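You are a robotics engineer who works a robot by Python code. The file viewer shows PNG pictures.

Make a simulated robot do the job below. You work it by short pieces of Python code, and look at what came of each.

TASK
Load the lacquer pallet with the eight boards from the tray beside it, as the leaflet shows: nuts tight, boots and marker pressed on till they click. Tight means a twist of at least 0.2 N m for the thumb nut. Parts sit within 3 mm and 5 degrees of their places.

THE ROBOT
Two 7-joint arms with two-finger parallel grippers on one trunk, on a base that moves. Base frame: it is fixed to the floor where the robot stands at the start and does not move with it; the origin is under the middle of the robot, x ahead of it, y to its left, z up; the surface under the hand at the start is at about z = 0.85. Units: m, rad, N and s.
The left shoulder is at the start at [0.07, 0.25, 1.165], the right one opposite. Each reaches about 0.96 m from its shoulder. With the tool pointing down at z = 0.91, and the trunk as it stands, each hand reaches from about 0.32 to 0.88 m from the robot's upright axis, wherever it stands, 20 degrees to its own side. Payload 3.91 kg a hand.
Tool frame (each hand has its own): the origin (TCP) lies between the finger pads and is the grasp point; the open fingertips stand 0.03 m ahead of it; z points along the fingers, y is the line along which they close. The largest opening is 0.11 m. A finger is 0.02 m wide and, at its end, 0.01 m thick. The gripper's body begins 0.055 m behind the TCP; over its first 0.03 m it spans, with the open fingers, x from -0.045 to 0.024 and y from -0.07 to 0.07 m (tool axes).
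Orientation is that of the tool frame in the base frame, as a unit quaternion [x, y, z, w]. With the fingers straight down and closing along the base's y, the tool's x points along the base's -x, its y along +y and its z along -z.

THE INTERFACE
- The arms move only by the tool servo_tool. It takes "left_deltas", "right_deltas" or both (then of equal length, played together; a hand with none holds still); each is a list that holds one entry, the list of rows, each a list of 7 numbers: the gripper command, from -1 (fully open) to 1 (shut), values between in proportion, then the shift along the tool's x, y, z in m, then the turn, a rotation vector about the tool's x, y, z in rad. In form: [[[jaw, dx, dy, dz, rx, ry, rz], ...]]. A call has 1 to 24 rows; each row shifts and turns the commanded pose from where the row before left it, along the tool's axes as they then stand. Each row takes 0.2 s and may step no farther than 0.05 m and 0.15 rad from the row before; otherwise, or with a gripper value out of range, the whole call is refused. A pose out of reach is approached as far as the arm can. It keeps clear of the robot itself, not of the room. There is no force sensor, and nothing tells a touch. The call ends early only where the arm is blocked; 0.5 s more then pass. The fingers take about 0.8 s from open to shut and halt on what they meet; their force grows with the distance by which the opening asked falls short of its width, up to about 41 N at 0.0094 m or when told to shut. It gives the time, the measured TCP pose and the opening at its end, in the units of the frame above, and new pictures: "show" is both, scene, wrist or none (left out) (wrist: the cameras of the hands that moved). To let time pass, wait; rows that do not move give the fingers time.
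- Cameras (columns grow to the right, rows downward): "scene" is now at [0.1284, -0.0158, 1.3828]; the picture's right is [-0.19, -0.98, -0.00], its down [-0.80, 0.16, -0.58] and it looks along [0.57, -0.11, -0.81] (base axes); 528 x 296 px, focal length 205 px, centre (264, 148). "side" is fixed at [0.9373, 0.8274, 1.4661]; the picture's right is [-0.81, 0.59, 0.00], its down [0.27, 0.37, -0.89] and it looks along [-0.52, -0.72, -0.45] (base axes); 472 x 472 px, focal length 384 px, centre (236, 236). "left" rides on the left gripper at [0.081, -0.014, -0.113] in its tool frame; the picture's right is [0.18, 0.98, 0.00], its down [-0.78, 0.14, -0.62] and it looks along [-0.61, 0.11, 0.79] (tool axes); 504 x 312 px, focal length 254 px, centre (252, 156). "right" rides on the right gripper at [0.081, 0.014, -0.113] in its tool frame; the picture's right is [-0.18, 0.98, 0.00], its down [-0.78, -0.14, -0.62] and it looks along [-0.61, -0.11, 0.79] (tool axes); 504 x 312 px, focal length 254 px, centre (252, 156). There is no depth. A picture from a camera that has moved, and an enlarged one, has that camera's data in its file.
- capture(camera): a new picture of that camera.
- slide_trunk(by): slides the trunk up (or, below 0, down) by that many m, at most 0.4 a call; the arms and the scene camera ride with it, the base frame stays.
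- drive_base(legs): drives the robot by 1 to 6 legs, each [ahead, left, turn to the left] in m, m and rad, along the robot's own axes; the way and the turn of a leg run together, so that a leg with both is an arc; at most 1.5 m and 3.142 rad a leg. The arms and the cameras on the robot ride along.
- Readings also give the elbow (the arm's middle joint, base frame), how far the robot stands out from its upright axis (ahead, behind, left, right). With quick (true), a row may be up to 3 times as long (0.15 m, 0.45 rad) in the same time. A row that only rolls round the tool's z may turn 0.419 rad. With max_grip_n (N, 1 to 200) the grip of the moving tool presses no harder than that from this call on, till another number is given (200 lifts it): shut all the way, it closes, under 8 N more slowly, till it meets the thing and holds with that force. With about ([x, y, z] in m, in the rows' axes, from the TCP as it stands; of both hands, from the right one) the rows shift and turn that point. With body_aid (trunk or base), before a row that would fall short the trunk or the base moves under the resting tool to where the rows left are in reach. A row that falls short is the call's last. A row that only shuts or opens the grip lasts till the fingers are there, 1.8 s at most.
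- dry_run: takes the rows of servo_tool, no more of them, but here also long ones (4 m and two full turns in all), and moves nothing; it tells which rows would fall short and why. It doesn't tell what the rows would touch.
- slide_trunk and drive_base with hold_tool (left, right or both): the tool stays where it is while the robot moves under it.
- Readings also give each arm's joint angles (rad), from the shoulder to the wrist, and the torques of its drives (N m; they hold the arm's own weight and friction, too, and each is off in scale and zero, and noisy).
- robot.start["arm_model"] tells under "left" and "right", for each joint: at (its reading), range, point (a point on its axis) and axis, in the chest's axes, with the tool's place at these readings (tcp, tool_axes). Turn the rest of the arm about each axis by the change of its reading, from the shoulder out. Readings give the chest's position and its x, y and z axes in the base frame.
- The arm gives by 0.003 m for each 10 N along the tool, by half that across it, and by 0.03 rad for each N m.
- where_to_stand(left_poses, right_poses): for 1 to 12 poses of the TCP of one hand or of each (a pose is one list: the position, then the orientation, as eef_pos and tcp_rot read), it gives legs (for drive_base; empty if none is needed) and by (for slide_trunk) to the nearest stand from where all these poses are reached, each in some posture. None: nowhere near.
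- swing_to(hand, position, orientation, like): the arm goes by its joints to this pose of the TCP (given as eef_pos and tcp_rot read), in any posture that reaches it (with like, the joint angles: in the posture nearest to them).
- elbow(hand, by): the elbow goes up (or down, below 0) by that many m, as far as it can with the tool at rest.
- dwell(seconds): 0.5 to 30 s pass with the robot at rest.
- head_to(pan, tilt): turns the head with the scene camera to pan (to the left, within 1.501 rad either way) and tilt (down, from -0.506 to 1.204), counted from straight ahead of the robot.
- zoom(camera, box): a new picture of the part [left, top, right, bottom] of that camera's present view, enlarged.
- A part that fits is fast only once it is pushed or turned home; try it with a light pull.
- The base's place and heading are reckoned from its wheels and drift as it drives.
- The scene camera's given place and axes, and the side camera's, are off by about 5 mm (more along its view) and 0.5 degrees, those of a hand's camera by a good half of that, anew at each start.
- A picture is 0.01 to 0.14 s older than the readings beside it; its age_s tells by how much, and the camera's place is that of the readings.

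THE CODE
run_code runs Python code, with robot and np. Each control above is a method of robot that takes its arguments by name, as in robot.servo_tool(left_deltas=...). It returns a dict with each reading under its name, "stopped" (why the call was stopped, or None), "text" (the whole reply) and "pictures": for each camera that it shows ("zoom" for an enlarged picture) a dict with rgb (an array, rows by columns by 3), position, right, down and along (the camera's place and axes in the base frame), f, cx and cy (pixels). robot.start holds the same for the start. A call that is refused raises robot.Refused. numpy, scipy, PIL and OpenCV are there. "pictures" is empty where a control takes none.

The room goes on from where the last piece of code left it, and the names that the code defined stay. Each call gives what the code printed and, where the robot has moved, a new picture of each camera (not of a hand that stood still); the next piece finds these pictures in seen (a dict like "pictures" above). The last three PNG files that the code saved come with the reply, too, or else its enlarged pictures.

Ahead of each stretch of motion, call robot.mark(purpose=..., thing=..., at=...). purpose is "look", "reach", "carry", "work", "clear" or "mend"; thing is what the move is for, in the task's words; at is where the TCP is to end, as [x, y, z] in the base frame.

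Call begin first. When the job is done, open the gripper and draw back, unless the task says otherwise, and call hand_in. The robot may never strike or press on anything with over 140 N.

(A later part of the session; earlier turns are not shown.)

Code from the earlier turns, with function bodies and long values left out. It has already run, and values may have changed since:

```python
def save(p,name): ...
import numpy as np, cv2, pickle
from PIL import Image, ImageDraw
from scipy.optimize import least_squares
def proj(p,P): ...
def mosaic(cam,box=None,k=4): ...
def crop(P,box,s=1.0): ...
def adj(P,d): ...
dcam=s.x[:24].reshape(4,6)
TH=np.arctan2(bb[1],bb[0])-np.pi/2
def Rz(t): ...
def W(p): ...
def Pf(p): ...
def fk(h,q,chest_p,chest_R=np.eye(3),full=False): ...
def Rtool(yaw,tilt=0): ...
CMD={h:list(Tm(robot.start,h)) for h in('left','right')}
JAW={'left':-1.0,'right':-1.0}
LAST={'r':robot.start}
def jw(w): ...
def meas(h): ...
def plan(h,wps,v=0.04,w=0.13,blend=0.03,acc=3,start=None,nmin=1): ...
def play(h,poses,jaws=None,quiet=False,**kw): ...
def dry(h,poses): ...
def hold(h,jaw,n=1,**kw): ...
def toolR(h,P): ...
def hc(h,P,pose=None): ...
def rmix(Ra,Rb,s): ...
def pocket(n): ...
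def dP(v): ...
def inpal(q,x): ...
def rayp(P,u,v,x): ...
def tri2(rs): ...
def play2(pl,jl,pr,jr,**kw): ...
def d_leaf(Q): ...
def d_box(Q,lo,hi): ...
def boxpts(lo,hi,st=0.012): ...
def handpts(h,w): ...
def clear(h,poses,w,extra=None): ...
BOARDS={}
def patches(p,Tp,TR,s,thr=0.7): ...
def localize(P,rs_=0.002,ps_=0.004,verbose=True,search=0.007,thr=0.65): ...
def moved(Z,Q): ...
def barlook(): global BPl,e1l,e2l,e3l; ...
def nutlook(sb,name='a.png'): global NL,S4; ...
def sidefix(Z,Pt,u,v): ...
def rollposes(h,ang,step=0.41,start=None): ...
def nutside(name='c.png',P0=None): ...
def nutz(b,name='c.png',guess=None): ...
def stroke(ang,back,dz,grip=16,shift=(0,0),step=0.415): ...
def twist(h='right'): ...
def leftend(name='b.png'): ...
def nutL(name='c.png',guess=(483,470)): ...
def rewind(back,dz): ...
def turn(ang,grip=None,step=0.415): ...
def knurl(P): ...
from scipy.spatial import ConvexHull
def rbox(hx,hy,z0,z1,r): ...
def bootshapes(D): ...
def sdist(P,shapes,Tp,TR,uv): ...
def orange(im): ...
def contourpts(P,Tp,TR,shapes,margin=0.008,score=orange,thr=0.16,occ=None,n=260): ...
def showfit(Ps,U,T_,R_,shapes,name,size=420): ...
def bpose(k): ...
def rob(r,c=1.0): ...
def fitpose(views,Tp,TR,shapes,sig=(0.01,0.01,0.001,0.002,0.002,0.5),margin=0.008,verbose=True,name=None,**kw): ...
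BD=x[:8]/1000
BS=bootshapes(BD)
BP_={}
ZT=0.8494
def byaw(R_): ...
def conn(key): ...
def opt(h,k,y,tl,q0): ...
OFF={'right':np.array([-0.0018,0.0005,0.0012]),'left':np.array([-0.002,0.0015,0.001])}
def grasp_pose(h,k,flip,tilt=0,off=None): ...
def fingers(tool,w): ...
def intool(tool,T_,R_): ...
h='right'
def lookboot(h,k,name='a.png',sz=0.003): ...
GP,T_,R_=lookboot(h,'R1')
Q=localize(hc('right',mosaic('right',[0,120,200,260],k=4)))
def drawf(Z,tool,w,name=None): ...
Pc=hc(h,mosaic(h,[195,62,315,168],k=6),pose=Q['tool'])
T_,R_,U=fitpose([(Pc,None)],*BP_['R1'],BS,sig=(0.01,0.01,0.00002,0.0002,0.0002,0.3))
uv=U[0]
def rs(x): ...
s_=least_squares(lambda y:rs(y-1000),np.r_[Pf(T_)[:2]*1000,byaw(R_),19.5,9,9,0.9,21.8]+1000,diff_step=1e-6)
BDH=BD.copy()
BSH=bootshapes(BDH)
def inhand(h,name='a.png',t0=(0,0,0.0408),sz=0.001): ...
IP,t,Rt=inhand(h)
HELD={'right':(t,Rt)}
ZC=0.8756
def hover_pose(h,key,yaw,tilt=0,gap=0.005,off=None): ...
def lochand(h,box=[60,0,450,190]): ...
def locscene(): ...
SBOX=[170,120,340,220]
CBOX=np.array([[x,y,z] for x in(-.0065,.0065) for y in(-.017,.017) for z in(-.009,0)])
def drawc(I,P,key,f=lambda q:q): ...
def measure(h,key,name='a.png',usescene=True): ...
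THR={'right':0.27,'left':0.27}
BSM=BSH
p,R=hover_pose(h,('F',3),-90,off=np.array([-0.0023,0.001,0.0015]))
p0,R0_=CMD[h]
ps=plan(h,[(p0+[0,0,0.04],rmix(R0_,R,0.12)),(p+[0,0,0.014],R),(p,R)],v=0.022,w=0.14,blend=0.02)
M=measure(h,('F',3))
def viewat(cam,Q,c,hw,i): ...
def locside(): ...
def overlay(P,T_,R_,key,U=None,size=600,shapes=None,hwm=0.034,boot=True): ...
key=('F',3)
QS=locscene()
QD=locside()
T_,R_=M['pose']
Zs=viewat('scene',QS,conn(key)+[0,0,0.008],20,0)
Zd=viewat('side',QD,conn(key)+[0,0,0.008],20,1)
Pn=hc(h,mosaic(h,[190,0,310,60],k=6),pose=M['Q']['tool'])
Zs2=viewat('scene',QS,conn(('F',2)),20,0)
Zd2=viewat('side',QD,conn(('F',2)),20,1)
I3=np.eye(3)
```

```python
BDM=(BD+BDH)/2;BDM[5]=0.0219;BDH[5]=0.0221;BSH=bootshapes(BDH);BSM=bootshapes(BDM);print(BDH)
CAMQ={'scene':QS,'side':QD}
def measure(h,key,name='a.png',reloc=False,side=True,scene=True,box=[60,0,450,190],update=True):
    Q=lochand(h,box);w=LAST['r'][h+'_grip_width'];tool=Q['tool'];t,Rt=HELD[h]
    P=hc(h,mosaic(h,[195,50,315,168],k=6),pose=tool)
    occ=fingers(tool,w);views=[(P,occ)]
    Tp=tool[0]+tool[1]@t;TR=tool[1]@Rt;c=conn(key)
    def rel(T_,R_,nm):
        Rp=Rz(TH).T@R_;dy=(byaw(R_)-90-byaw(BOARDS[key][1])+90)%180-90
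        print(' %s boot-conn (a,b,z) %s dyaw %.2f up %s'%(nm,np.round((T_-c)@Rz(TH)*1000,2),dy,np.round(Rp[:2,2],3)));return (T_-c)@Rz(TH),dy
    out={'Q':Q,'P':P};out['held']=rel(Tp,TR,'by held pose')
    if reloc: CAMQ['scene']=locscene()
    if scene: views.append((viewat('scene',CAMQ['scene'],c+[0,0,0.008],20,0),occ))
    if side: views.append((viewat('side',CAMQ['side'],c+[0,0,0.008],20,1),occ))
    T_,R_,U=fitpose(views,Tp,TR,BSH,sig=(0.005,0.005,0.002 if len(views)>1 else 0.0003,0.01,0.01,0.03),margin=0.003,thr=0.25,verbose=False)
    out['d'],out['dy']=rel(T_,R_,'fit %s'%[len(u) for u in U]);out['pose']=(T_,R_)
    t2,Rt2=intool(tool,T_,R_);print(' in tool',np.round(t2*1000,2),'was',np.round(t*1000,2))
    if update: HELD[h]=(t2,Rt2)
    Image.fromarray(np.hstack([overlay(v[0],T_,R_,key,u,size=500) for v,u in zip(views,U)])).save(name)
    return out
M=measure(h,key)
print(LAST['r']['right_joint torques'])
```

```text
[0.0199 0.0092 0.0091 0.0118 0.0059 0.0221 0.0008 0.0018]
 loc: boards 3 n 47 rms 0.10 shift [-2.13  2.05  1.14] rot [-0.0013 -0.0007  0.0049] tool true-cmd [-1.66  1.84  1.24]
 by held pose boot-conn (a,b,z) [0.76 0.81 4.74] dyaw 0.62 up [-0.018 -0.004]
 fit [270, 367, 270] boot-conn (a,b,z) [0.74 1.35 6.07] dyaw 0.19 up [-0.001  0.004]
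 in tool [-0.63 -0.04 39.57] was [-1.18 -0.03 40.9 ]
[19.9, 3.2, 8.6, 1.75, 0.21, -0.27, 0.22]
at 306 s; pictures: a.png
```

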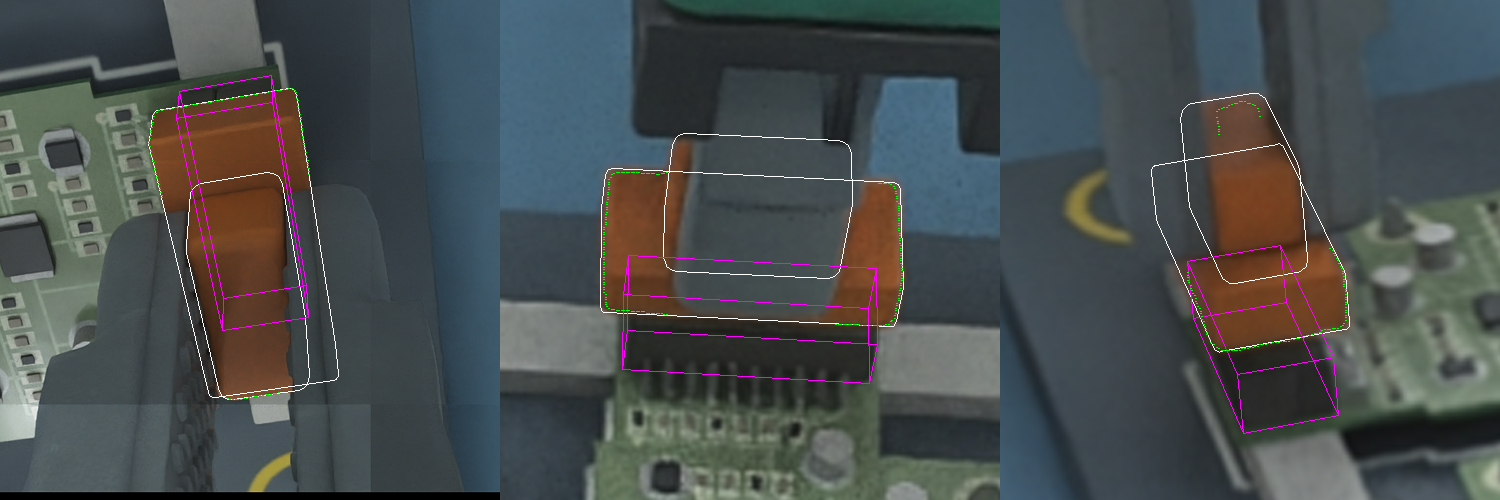

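```python
def jac(h,r=None):
    r=r or LAST['r'];q=r[h+'_joint angles'];p,R,pp,ax=fk(h,q,np.array(r['chest position']),np.eye(3),True);p=p+R@[0,0,0.04]
    return np.array([np.cross(ax[i],p-pp[i]) for i in range(7)])
TREF={}
def tref(h): TREF[h]=np.array(LAST['r'][h+'_joint torques'])
def force(h):
    d=np.array(LAST['r'][h+'_joint torques'])-TREF[h];J=jac(h);wt=np.array([1,1,1,1,3,3,3.])
    F=-np.linalg.lstsq(J*wt[:,None],d*wt,rcond=None)[0]
    print(' force on tool (a,b,z)',np.round(F@Rz(TH),1),'dtau',np.round(d,2));return F@Rz(TH)
def shift(h,d,dyaw=0,v=0.003,first=0.5,**kw):
    """lateral part early, then straight down"""
    p,R=CMD[h];R2=Rz(np.radians(dyaw))@R;d=np.array(d,float)
    n=max(2,int(np.ceil(abs(d[2])/v)));ps=[]
    for i in range(1,n+1):
        s=i/n;u=min(1,s/first);ps.append((p+dP([d[0]*u,d[1]*u,d[2]*s]),rmix(R,R2,u)))
    return play(h,ps,**kw)
robot.mark(purpose='carry',thing='boot',at=[float(x) for x in CMD[h][0]+dP([-.0007,-.0013,-.005])])
shift(h,[-0.00075,-0.0013,-0.005],-0.3,v=0.0025);tref(h)
M=measure(h,key)
```

```text
t306.7 right tcp(P) [  87.6 -102.7  917.4] err(P,mm) [-2.32  0.77  2.4 ] rot [-0.0012 -0.0016  0.007 ] w 0.0108 q [ 1.32  0.77 -1.44  2.07 -1.75  1.62 -0.03] 
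 loc: boards 3 n 47 rms 0.09 shift [-2.25  3.03  0.98] rot [-0.0009 -0.0002  0.0039] tool true-cmd [-1.91  2.88  1.05]
 by held pose boot-conn (a,b,z) [-0.28  1.08  0.88] dyaw 0.11 up [-0.     0.005]
 fit [270, 361, 261] boot-conn (a,b,z) [-0.37  1.09  1.05] dyaw -0.17 up [0.011 0.012]
 in tool [-0.62 -0.12 39.4 ] was [-0.63 -0.04 39.57]
at 307 s; pictures: scene, right, side, a.png
```

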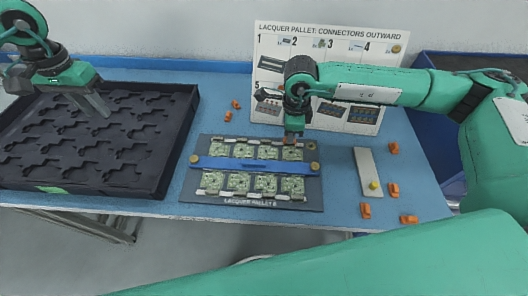

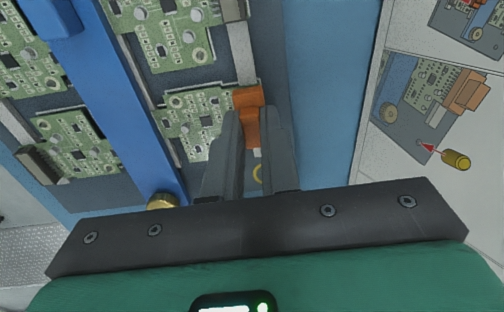

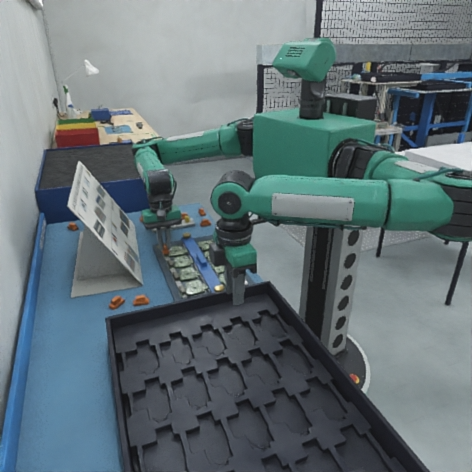

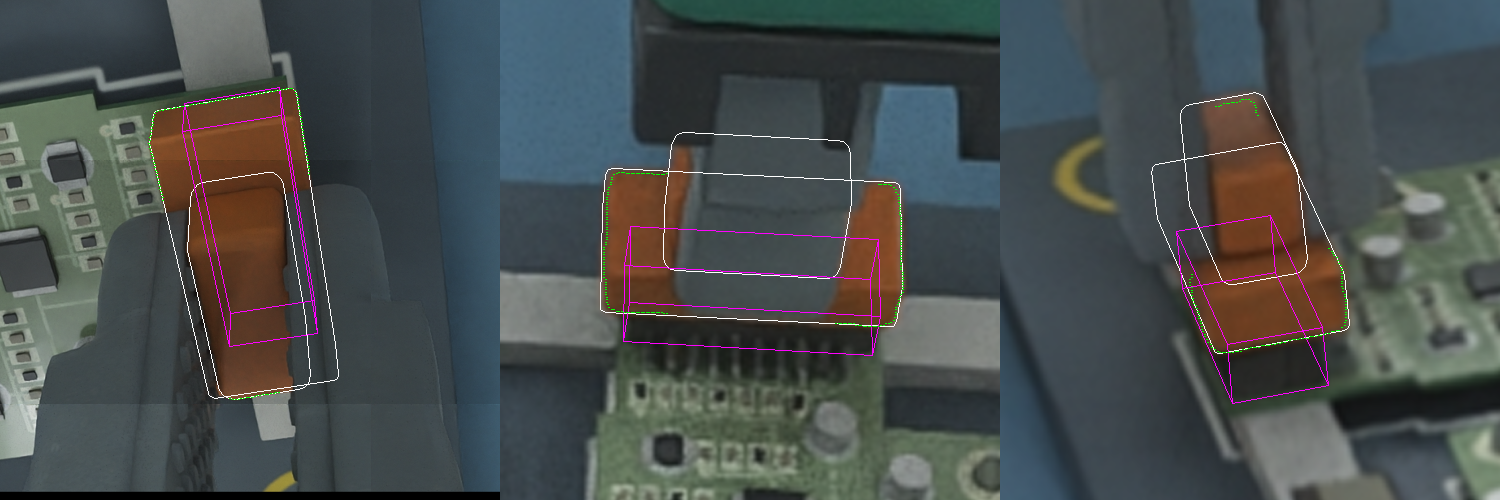

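```python
_sd=sdist
def sdist(P,shapes,Tp,TR,uv):
    return _sd(P,shapes,Tp,TR,uv)+P.get('eo',0)*P['f']/np.linalg.norm(Tp-P['position'])
_va=viewat
def viewat(cam,Q,c,hw,i):
    Z=_va(cam,Q,c,hw,i);Z['eo']=0.0004 if cam=='scene' else 0.0003;return Z
robot.mark(purpose='work',thing='boot',at=[float(x) for x in CMD[h][0]+dP([.0002,-.0009,-.005])])
shift(h,[0.0002,-0.0009,-0.0005],0,v=0.0025,quiet=True) if False else None
p,R=CMD[h]
play(h,[(p+dP([0.0002,-0.0009,-0.0005]),R),(p+dP([0.0002,-0.0009,-0.0025]),R),(p+dP([0.0002,-0.0009,-0.005]),R)])
force(h)
M=measure(h,key,update=False)
```

```text
t307.6 right tcp(P) [  88.6 -102.6  912.2] err(P,mm) [-1.51  1.73  2.2 ] rot [-0.0012 -0.0016  0.007 ] w 0.0108 q [ 1.32  0.77 -1.44  2.06 -1.76  1.61 -0.03] 
 force on tool (a,b,z) [-0.2 -0.1  0.5] dtau [-0.37  0.02  0.12 -0.07 -0.06 -0.01 -0.1 ]
 loc: boards 3 n 43 rms 0.10 shift [-1.98  2.85  1.88] rot [-0.0013  0.      0.0037] tool true-cmd [-1.68  2.66  1.98]
 by held pose boot-conn (a,b,z) [ 0.06 -0.04 -3.03] dyaw -0.16 up [0.011 0.012]
 fit [270, 365, 245] boot-conn (a,b,z) [ 0.05 -0.1  -3.37] dyaw -0.01 up [-0.    -0.006]
 in tool [-0.67 -0.13 39.75] was [-0.62 -0.12 39.4 ]
at 308 s; pictures: scene, right, side, a.png
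```

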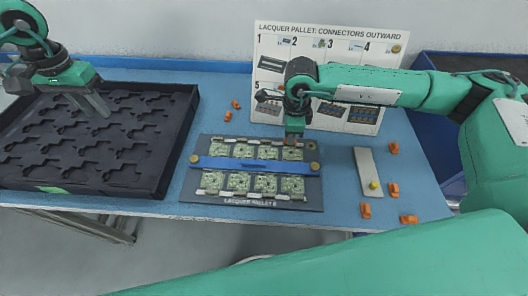

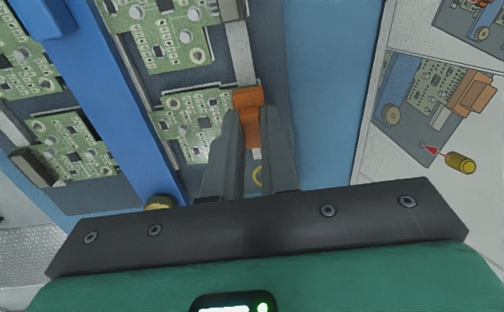

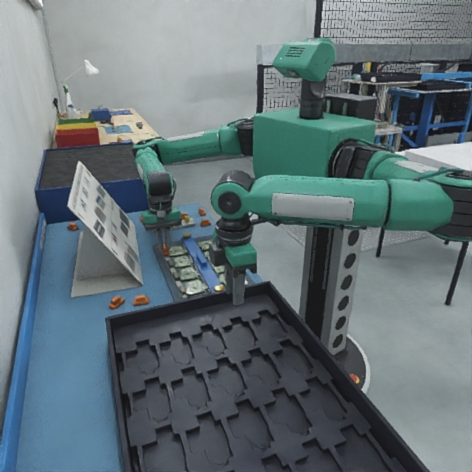

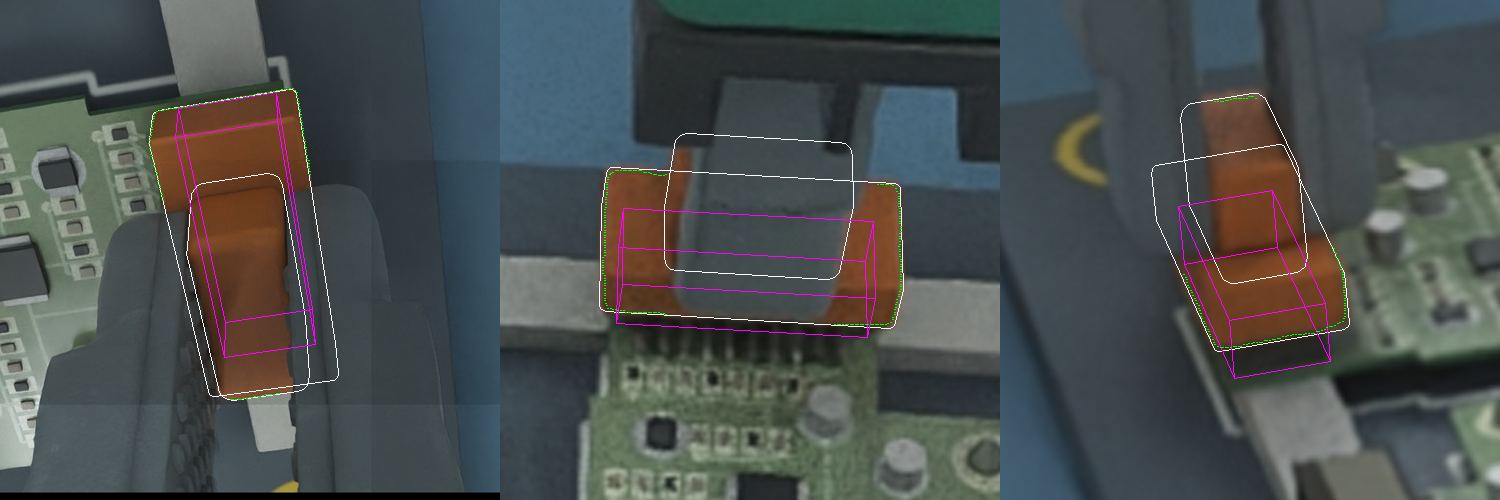

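```python
shift(h,[0,0,-0.006],0,v=0.002)
force(h)
M=measure(h,key,update=False)
```

```text
t308.5 right tcp(P) [  87.6 -103.5  909.8] err(P,mm) [-2.51  0.84  5.8 ] rot [0.    0.    0.007] w 0.0108 q [ 1.31  0.77 -1.44  2.06 -1.76  1.61 -0.04] 
 force on tool (a,b,z) [ 0.6 -1.8 10.3] dtau [-4.42 -1.68 -3.36 -0.44  0.06 -0.19 -0.11]
 loc: boards 3 n 36 rms 0.09 shift [-2.1   2.51  5.06] rot [-0.001  -0.0001  0.0031] tool true-cmd [-1.83  2.36  5.14]
 by held pose boot-conn (a,b,z) [-0.15 -0.32 -5.87] dyaw -0.23 up [0.012 0.012]
 fit [270, 363, 269] boot-conn (a,b,z) [-0.14 -0.54 -6.43] dyaw 0.10 up [0.    0.005]
 in tool [-0.83 -0.11 39.97] was [-0.62 -0.12 39.4 ]
at 308 s; pictures: scene, side, a.png
```

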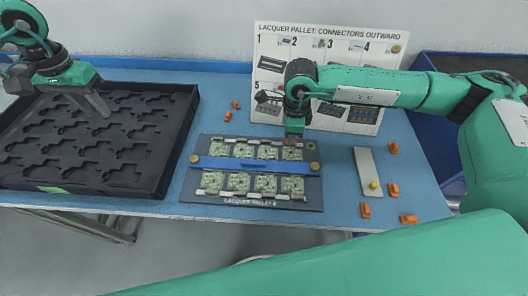

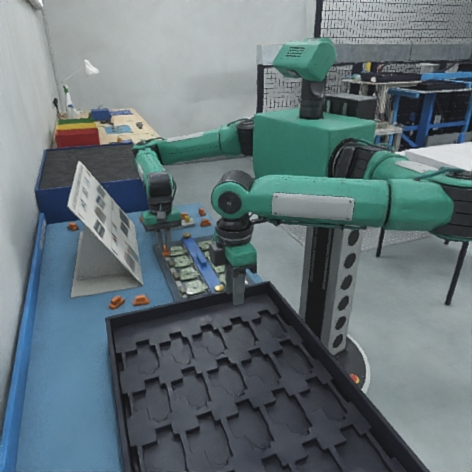

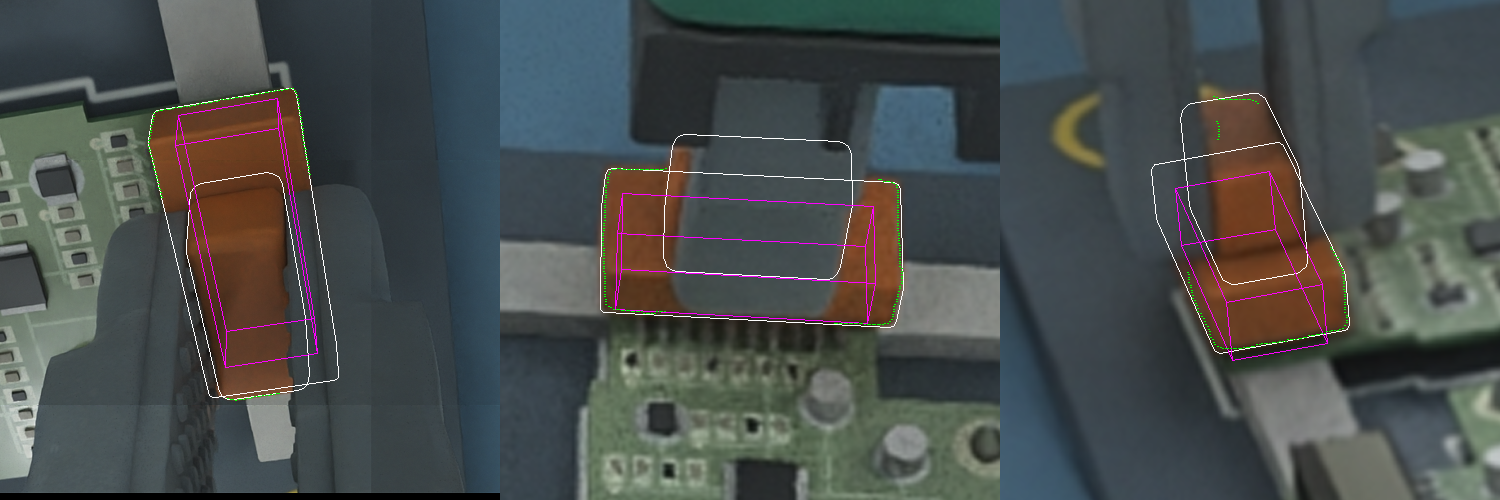

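```python
shift(h,[0,0,-0.004],0,v=0.002)
force(h)
M=measure(h,key,update=False)
```

```text
t309.0 right tcp(P) [  87.6 -103.5  909.7] err(P,mm) [-2.51  0.84  9.7 ] rot [-0.0012 -0.0016  0.007 ] w 0.0108 q [ 1.31  0.77 -1.44  2.06 -1.76  1.61 -0.04] 
 force on tool (a,b,z) [-0.7 -2.6 21.2] dtau [-8.77 -1.44 -6.57 -1.79 -0.17 -0.39 -0.11]
 loc: boards 3 n 3 rms 0.20 shift [4.86 4.25 0.31] rot [ 0.0004 -0.0001  0.0004] tool true-cmd [4.89 4.29 0.27]
 by held pose boot-conn (a,b,z) [  6.63   1.65 -14.73] dyaw -0.38 up [0.011 0.011]
 fit [270, 417, 232] boot-conn (a,b,z) [  6.52   1.29 -15.52] dyaw -0.24 up [0.004 0.003]
 in tool [-0.98 -0.23 40.19] was [-0.62 -0.12 39.4 ]
at 309 s; pictures: scene, side, a.png
```

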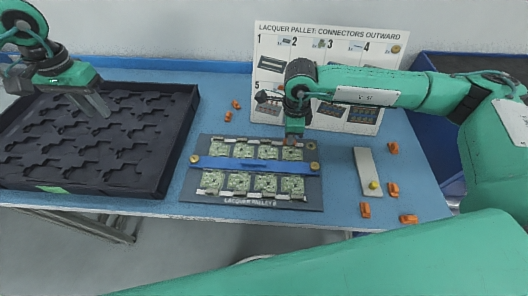

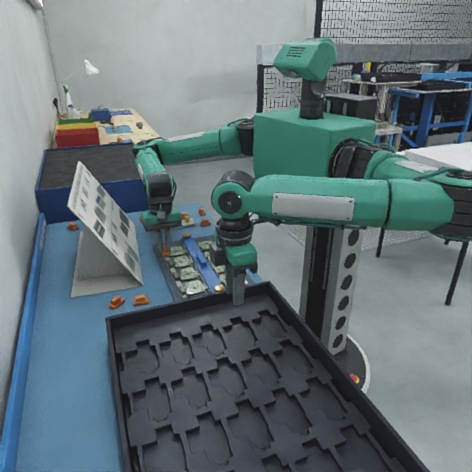

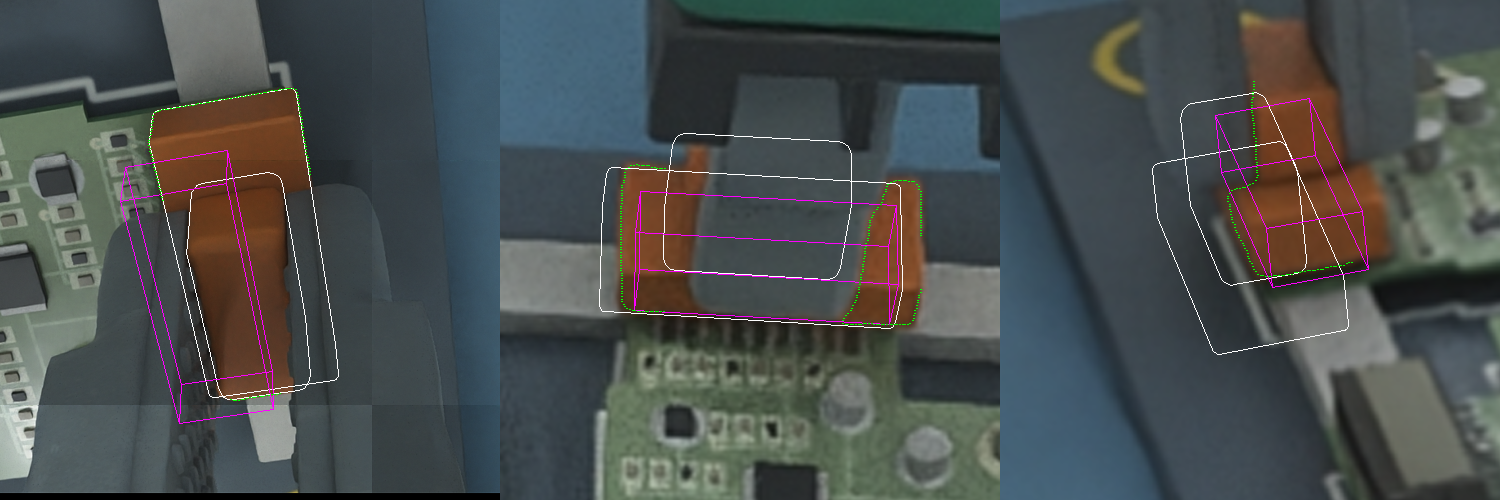

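```python
def lochand(h,box=[60,0,450,190]):
    P=mosaic(h,box,k=4);p=meas(h)[0]+dP([0.0003,0.0013,-0.0004] if h=='right' else [0,0,0])
    Q=localize(hc(h,P,pose=(p,toolR(h,P))),verbose=False)
    print(' tool true',np.round(Pf(Q['tool'][0])*1000,2),'true-cmd',np.round((Q['tool'][0]-CMD[h][0])@Rz(TH)*1000,2),'true-read',np.round((Q['tool'][0]-meas(h)[0])@Rz(TH)*1000,2))
    return Q
M=measure(h,key,update=True)
SEAT={key:M['pose']}
robot.mark(purpose='work',thing='boot',at=[float(x) for x in CMD[h][0]+[0,0,0.012]])
shift(h,[0,0,0.0075],0,v=0.004,quiet=True)
shift(h,[0,0,0.0045],0,v=0.0015,max_grip_n=3)
force(h)
def seatfit(h,key,name='a.png',side=True,scene=True,box=[60,0,450,190]):
    Q=lochand(h,box);w=LAST['r'][h+'_grip_width'];tool=Q['tool'];c=conn(key)
    P=hc(h,mosaic(h,[195,50,315,168],k=6),pose=tool);occ=fingers(tool,w);views=[(P,occ)]
    if scene: views.append((viewat('scene',CAMQ['scene'],c+[0,0,0.008],20,0),occ))
    if side: views.append((viewat('side',CAMQ['side'],c+[0,0,0.008],20,1),occ))
    T_,R_,U=fitpose(views,c+[0,0,-0.005],BOARDS[key][1]@Rz(np.pi/2),BSH,sig=(0.002,0.002,0.005,0.01,0.01,0.03),margin=0.006,thr=0.25,verbose=False)
    print(' boot-conn',np.round((T_-c)@Rz(TH)*1000,2),'dyaw %.1f'%((byaw(R_)-byaw(BOARDS[key][1]))%180-90),'up',np.round((Rz(TH).T@R_)[:2,2],3),'in tool',np.round(intool(tool,T_,R_)[0]*1000,2))
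    Image.fromarray(np.hstack([overlay(v[0],T_,R_,key,u,size=500) for v,u in zip(views,U)])).save(name);return T_,R_
seatfit(h,key);
```

```text
tool true [  88.3  -101.88  909.17] true-cmd [-1.84  2.47  9.17] true-read [ 0.67  1.63 -0.53]
 by held pose boot-conn (a,b,z) [-0.09 -0.24 -5.83] dyaw -0.18 up [0.011 0.013]
 fit [270, 363, 267] boot-conn (a,b,z) [-0.12 -0.41 -6.38] dyaw 0.06 up [-0.003  0.005]
 in tool [-0.78 -0.15 39.95] was [-0.62 -0.12 39.4 ]
t310.6 right tcp(P) [  87.3 -102.9  913. ] err(P,mm) [-2.89  1.47  1.  ] rot [-0.0009 -0.0044  0.0026] w 0.0118 q [ 1.31  0.77 -1.44  2.07 -1.76  1.61 -0.02] 
 force on tool (a,b,z) [ 0.2  0.  -7.1] dtau [ 2.87 -0.53  2.45  0.51 -0.01  0.08  0.03]
 tool true [  88.06 -101.98  909.96] true-cmd [-2.08  2.36 -2.04] true-read [ 0.81  0.9  -3.04]
 boot-conn [-0.13 -0.37 -5.1 ] dyaw 0.0 up [-0.004 -0.003] in tool [-0.59  0.16 39.46]
at 311 s; pictures: scene, side, a.png
```

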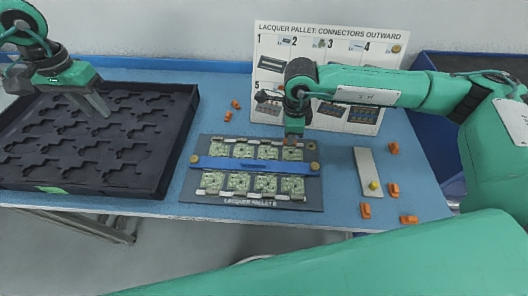

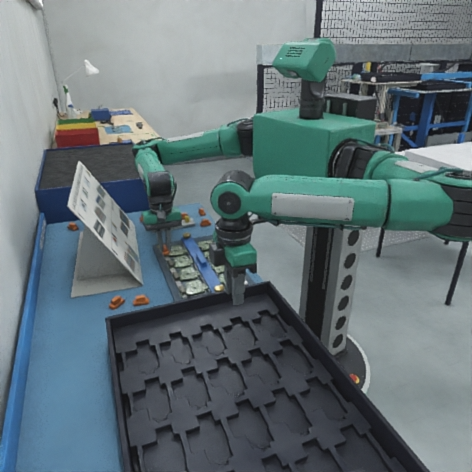

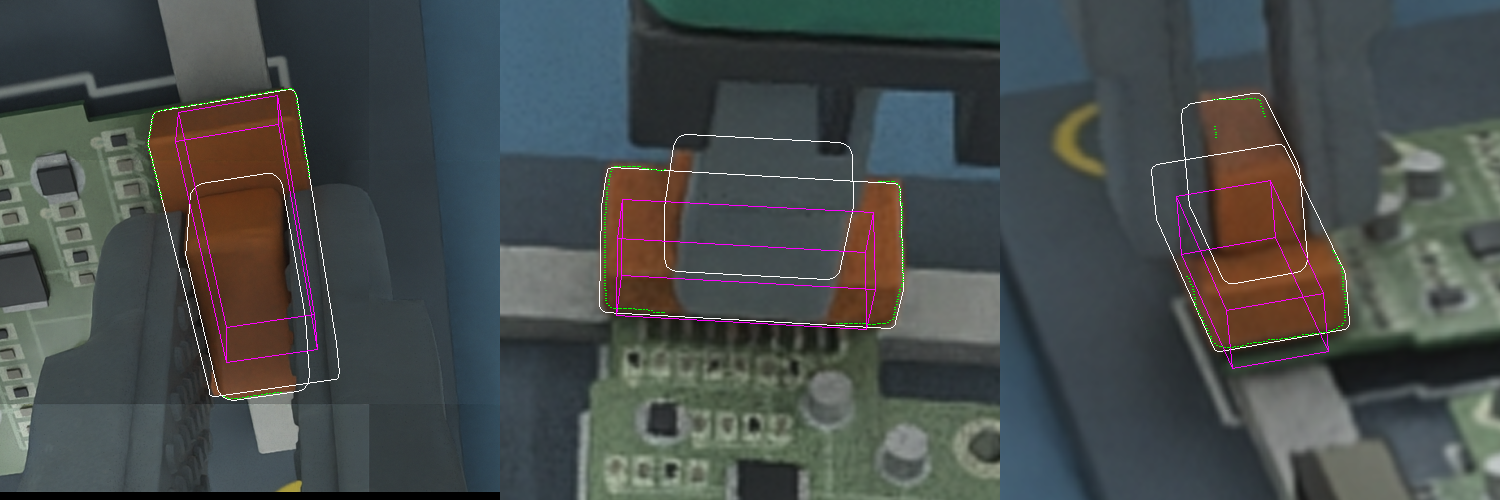

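```python
c=conn(key);tool=(meas(h)[0],meas(h)[1]);occ=fingers(tool,0.0118)
vs=[(viewat('scene',CAMQ['scene'],c+[0,0,0.008],20,0),occ),(viewat('side',CAMQ['side'],c+[0,0,0.008],20,1),occ)]
T_,R_,U=fitpose(vs,c+[0,0,-0.005],BOARDS[key][1]@Rz(np.pi/2),BSH,sig=(0.002,0.002,0.005,0.03,0.03,0.03),margin=0.006,thr=0.25)
print(np.round((T_-c)@Rz(TH)*1000,2))
def mark_board(Z,key):
    I=Image.fromarray(np.asarray(Z['rgb']).astype(np.uint8));return I
Zd=viewat('side',CAMQ['side'],c+dP([-0.03,0.03,0]),24,1)
u,v=proj(Zd,c+dP([-0.03,0.03,0]));im=np.asarray(Zd['rgb']);save(crop(Zd,[int(u-140),int(v-140),int(u+140),int(v+140)],3),'b.png')
for P_,nm in ((moved(adj(mosaic('scene',SBOX,k=6),dcam[0]),CAMQ['scene']),'scene'),(moved(adj(mosaic('side',[140,225,260,310],k=6),dcam[1]),CAMQ['side']),'side')):
    for kk in [('F',3),('F',2)]:
        X,uv=patches(P_,*BOARDS[kk],14,0.5);X=np.array(X);uv=np.array(uv)
        dz=[(np.dot(uv_-proj(P_,x),proj(P_,x+[0,0,.001])-proj(P_,x))/np.sum((proj(P_,x+[0,0,.001])-proj(P_,x))**2)) for x,uv_ in zip(X,uv)]
        print(nm,kk,len(X),'dz line vs a:',np.round(np.polyval(np.polyfit(Pf(X)[:,0],dz,1),[0.01,0.05,0.089]),2))
```

```text
fit: n [441, 333] inl 0.70 med 0.14 pos [  88.42 -102.78  870.35] yaw 90.3 tilt [-0.011 -0.009]
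[ 0.06 -0.45 -5.25]
scene ('F', 3) 23 dz line vs a: [0.19 0.82 1.44]
scene ('F', 2) 23 dz line vs a: [ 0.18  0.07 -0.04]
side ('F', 3) 13 dz line vs a: [-0.06  0.73  1.51]
side ('F', 2) 21 dz line vs a: [-0.02  0.1   0.22]
at 311 s; pictures: b.png
```

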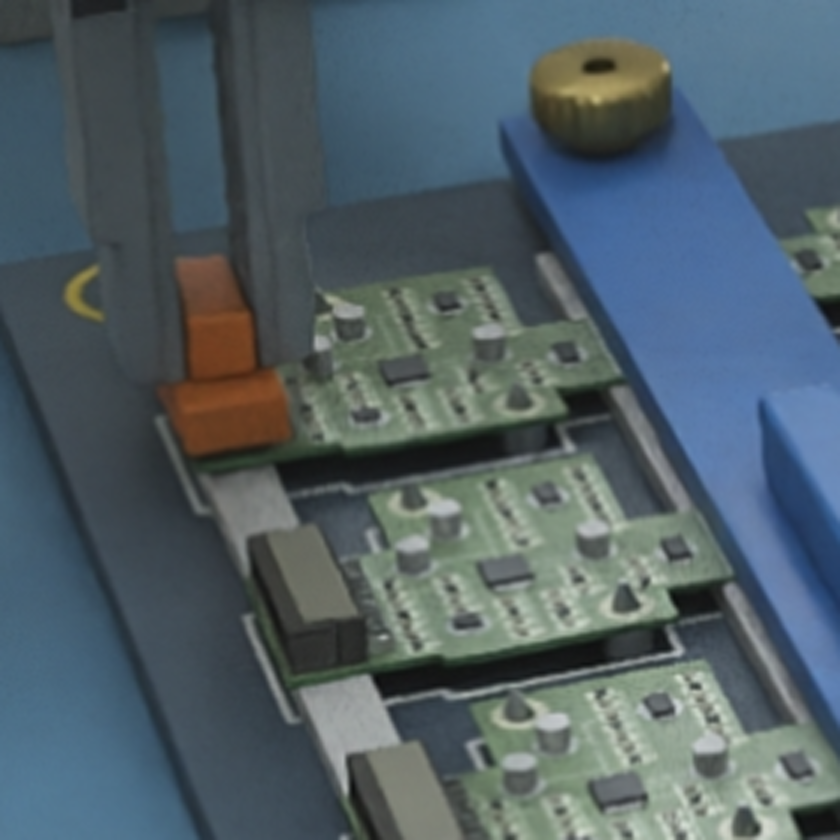

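```python
OFF['right']=np.array([-0.002,0.001,0.0024])
def leave_rows(h,down=0.0035,w=0.030):
    p,R=CMD[h];return [(p-[0,0,down],R),(p-[0,0,down],R)],[JAW[h],jw(w)]
p0,R0_=CMD[h];p0=p0-[0,0,0.0035]
p,R=grasp_pose(h,'R2',0)
ps=plan(h,[(p0+[0,0,0.04],R0_),(W([0.085,-0.30,0.95]),rmix(R0_,R,0.7)),(p+[0,0,0.05],R),(p,R)],v=0.035,w=0.13,blend=0.03,start=(p0,R0_))
print(len(ps),clear(h,ps,0.03),dry(h,ps)[:200])
robot.mark(purpose='clear',thing='boot',at=[float(x) for x in p0+[0,0,0.04]])
play(h,*leave_rows(h),quiet=True,max_grip_n=200)
robot.mark(purpose='reach',thing='boot',at=[float(x) for x in p])
play(h,ps,jw(0.030))
def lookboot(h,k,name='a.png',sz=0.01):
    P=hc(h,mosaic(h,[195,62,315,168],k=6));w=LAST['r'][h+'_grip_width']
    T_,R_,U=fitpose([(P,fingers(P['tool'],w))],*BP_[k],BSH,sig=(0.01,0.01,sz,0.002,0.002,0.3),verbose=False)
    t,Rt=intool(P['tool'],T_,R_);print(' boot in tool',np.round(t*1000,2),'yaw %.1f'%np.degrees(np.arctan(Rt[1,0]/Rt[0,0])),'cmd-frame z %.1f'%(T_[2]*1000),'read tip above shoulder %.1f'%((meas(h)[0][2]+0.03*meas(h)[1][2,2]-ZT-0.009)*1000))
    I=Image.fromarray(showfit([P],U,T_,R_,BSH,'ret',size=500));I.save(name);return P,T_,R_
GP,T_,R_=lookboot(h,'R2')
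def boardtilt(keys,side=True):
    Ps=[(moved(adj(mosaic('scene',SBOX,k=6),dcam[0]),CAMQ['scene']),'scene')]
    if side: Ps.append((moved(adj(mosaic('side',[140,225,260,310],k=6),dcam[1]),CAMQ['side']),'side'))
    for P_,nm in Ps:
        for kk in keys:
            X,uv=patches(P_,*BOARDS[kk],14,0.5);X=np.array(X);uv=np.array(uv)
            if len(X)<6: print(nm,kk,'hidden');continue
            dz=[(np.dot(uv_-proj(P_,x),proj(P_,x+[0,0,.001])-proj(P_,x))/np.sum((proj(P_,x+[0,0,.001])-proj(P_,x))**2)) for x,uv_ in zip(X,uv)]
            print(nm,kk,len(X),'dz inner/mid/outer',np.round(np.polyval(np.polyfit(np.abs(Pf(X)[:,0]),dz,1),[0.01,0.05,0.089]),2))
def seated(key,name='b.png',side=True):
    c=conn(key);vs=[(viewat('scene',CAMQ['scene'],c+[0,0,0.008],20,0),None)]
    if side: vs.append((viewat('side',CAMQ['side'],c+[0,0,0.008],20,1),None))
    T_,R_,U=fitpose(vs,c+[0,0,-0.006],BOARDS[key][1]@Rz(np.pi/2),BSH,sig=(0.002 if side else 0.0001,0.002,0.005,0.03,0.03,0.03),margin=0.004,thr=0.25,verbose=False)
    print(key,'boot-conn',np.round((T_-c)@Rz(TH)*1000,2),'dyaw %.1f'%((byaw(R_)-byaw(BOARDS[key][1]))%180-90),'up',np.round((Rz(TH).T@R_)[:2,2],3))
    im=np.hstack([overlay(v[0],T_,R_,None,u,size=400) for v,u in zip(vs,U)])
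    if name: Image.fromarray(im).save(name)
    return im
boardtilt([('F',3)]);seated(('F',3));
```

```text
18 [ 22.  81. 232.] every row is in reach
t315.4 right tcp(P) [ 102.6 -429.1  890. ] err(P,mm) [-0.49 -0.27  2.  ] rot [-0.002  -0.0003  0.007 ] w 0.0296 q [ 1.19  1.55 -1.42  2.08 -1.7   1.37 -2.4 ] 
 boot in tool [ 1.68 -0.42 40.41] yaw 0.5 cmd-frame z 847.6 read tip above shoulder 1.6
scene ('F', 3) 23 dz inner/mid/outer [ 0.1 -0.  -0.1]
side ('F', 3) 21 dz inner/mid/outer [-0.26  0.03  0.3 ]
('F', 3) boot-conn [ 0.11 -0.69 -4.94] dyaw -0.3 up [-0.004  0.011]
at 315 s; pictures: scene, right, side, a.png, b.png
```

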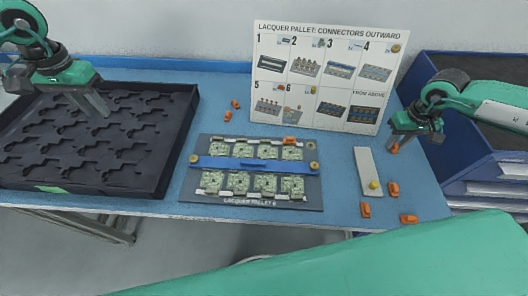

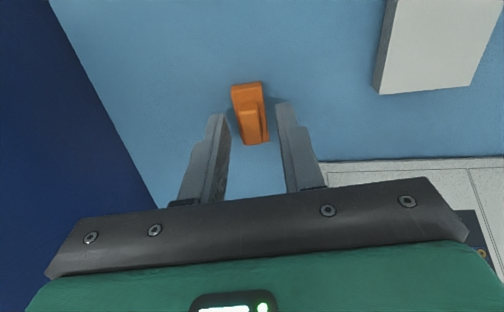

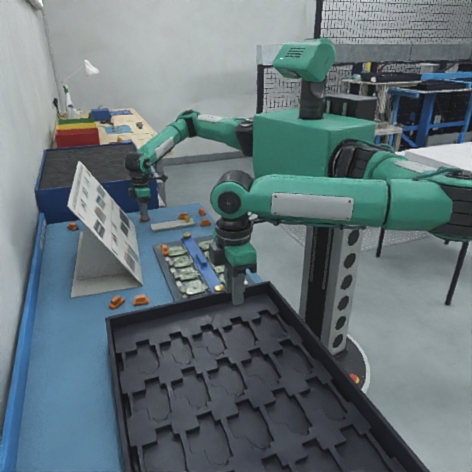

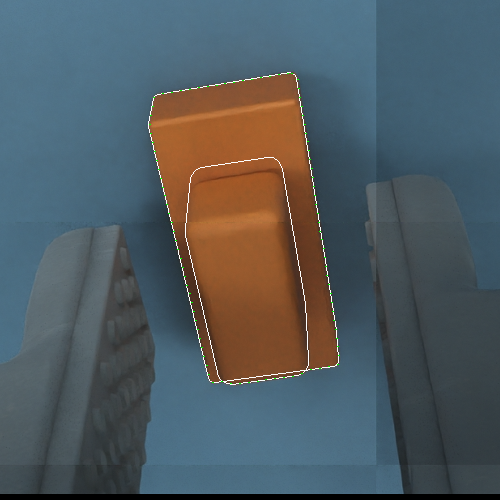

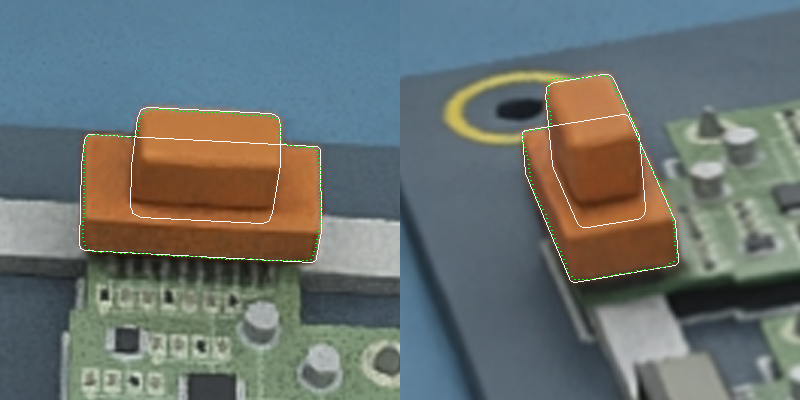

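```python
key=('F',3);c=conn(key)
vn=[(viewat('scene',CAMQ['scene'],c+[0,0,0.008],20,0),occ),(viewat('side',CAMQ['side'],c+[0,0,0.008],20,1),occ)]
for V in (vs,vn):
    T_,R_,U=fitpose(V,c+[0,0,-0.005],BOARDS[key][1]@Rz(np.pi/2),BSH,sig=(0.002,0.002,0.005,0.003,0.003,0.03),margin=0.006,thr=0.25)
    print(np.round((T_-c)@Rz(TH)*1000,2))
Tref=c+[0,0,-0.0064];Rref=BOARDS[key][1]@Rz(np.pi/2)
Image.fromarray(np.vstack([np.hstack([overlay(v[0],Tref,Rref,None,size=700,hwm=0.027) for v in V]) for V in (vs,vn)])).save('a.png')
```

```text
fit: n [441, 333] inl 0.71 med 0.15 pos [  88.26 -102.79  870.49] yaw 89.9 tilt [-0.001 -0.001]
[-0.1  -0.47 -5.11]
 fit: n [374, 295] inl 0.80 med 0.12 pos [  88.42 -102.97  870.45] yaw 89.6 tilt [-0.     0.001]
[ 0.06 -0.64 -5.15]
at 315 s; pictures: a.png
```

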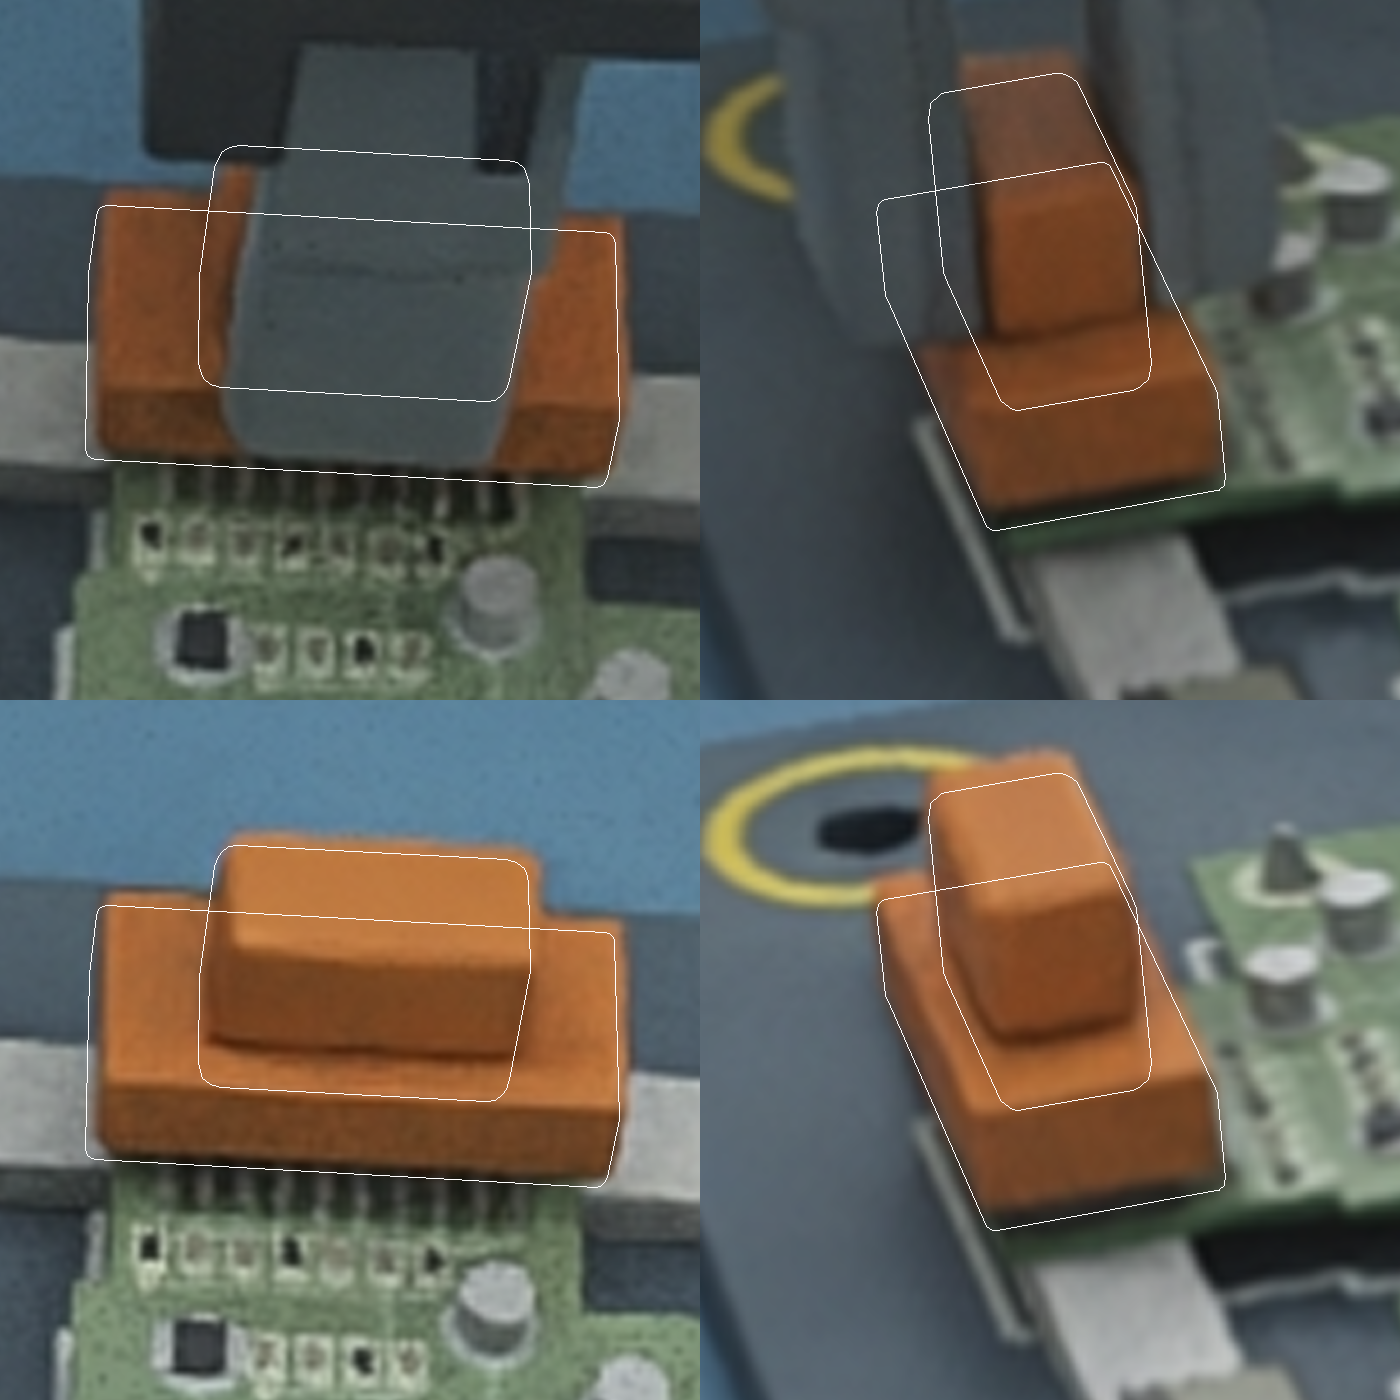

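```python
def grip(h):
    hold(h,1.0,max_grip_n=200,quiet=True)
    P=hc(h,mosaic(h,[195,62,315,168],k=6));w=LAST['r'][h+'_grip_width'];p,R=P['tool']
    return P,w
def pick(h,k,T_,R_,name='a.png'):
    t0,_=intool(GP['tool'],T_,R_)
    P,w=grip(h);p,R=P['tool'];t0[1]=0
    y0=np.arctan2(R[1,0],R[0,0])
    T2,R2,U=fitpose([(P,fingers(P['tool'],w))],p+R@t0,Rz(y0),BSH,sig=(0.01,0.01,0.0005,0.005,0.005,0.05),verbose=False)
    t,Rt=intool(P['tool'],T2,R2);print(' w %.1f held'%(w*1000),np.round(t*1000,2),'yaw %.1f'%np.degrees(np.arctan(Rt[1,0]/Rt[0,0])),'up',np.round(Rt[:,2],3))
    Image.fromarray(showfit([P],U,T2,R2,BSH,'ret',size=400)).save(name);HELD[h]=(t,Rt)
    assert 0.0098<w<0.0125
T_,R_,U=fitpose([(GP,fingers(GP['tool'],0.0296))],*BP_['R2'],BSH,sig=(0.01,0.01,0.01,0.002,0.002,0.3),verbose=False)
pick(h,'R2',T_,R_,'b.png')
key=('F',2)
p,R=hover_pose(h,key,-90.3,gap=0.004,off=np.array([-0.0018,0.0022,0.0015]));p0,R0_=CMD[h]
ps=plan(h,[(p0+[0,0,0.045],R0_),(W([0.075,-0.30,0.955]),rmix(R0_,R,0.3)),(p+[0,0,0.028],R),(p,R)],v=0.035,w=0.13,blend=0.022,acc=3.5)
bz=[np.round(Pf(x[0]+x[1]@HELD[h][0])*1000) for x in ps];print(np.array(bz))
print(len(ps),clear(h,ps,0.012),dry(h,ps)[:200])
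robot.mark(purpose='carry',thing='boot',at=[float(x) for x in p])
play(h,ps);tref(h)
M=measure(h,key)
```

```text
w 10.6 held [ 2.18  0.12 40.14] yaw 0.3 up [ 0.    -0.005 -1.   ]
[[ 101. -429.  855.]
 [ 101. -429.  871.]
 [  98. -418.  893.]
 [  92. -385.  900.]
 [  85. -353.  906.]
 [  78. -320.  911.]
 [  74. -288.  914.]
 [  76. -258.  914.]
 [  77. -229.  913.]
 [  79. -199.  912.]
 [  81. -169.  911.]
 [  83. -140.  910.]
 [  85. -110.  909.]
 [  87.  -81.  908.]
 [  89.  -51.  907.]
 [  90.  -32.  897.]
 [  90.  -30.  883.]
 [  90.  -30.  878.]]
18 [ 26.  81. 171.] every row is in reach
t320.5 right tcp(P) [ 90.  -31.9 920.5] err(P,mm) [-0.05  0.55  2.26] rot [0.0012 0.0016 0.0072] w 0.0106 q [ 1.35  0.58 -1.45  1.95 -1.75  1.63  0.04] 
 tool true [ 89.81 -30.42 920.04] true-cmd [-0.29  2.06  1.81] true-read [-0.24  1.51 -0.46]
 by held pose boot-conn (a,b,z) [ 1.43 -0.13  4.31] dyaw -0.11 up [-0.004 -0.   ]
 fit [302, 386, 279] boot-conn (a,b,z) [ 1.39 -0.27  4.24] dyaw -0.06 up [-0.01   0.007]
 in tool [ 2.04  0.08 40.21] was [ 2.18  0.12 40.14]
at 321 s; pictures: scene, right, side, b.png, a.png
```

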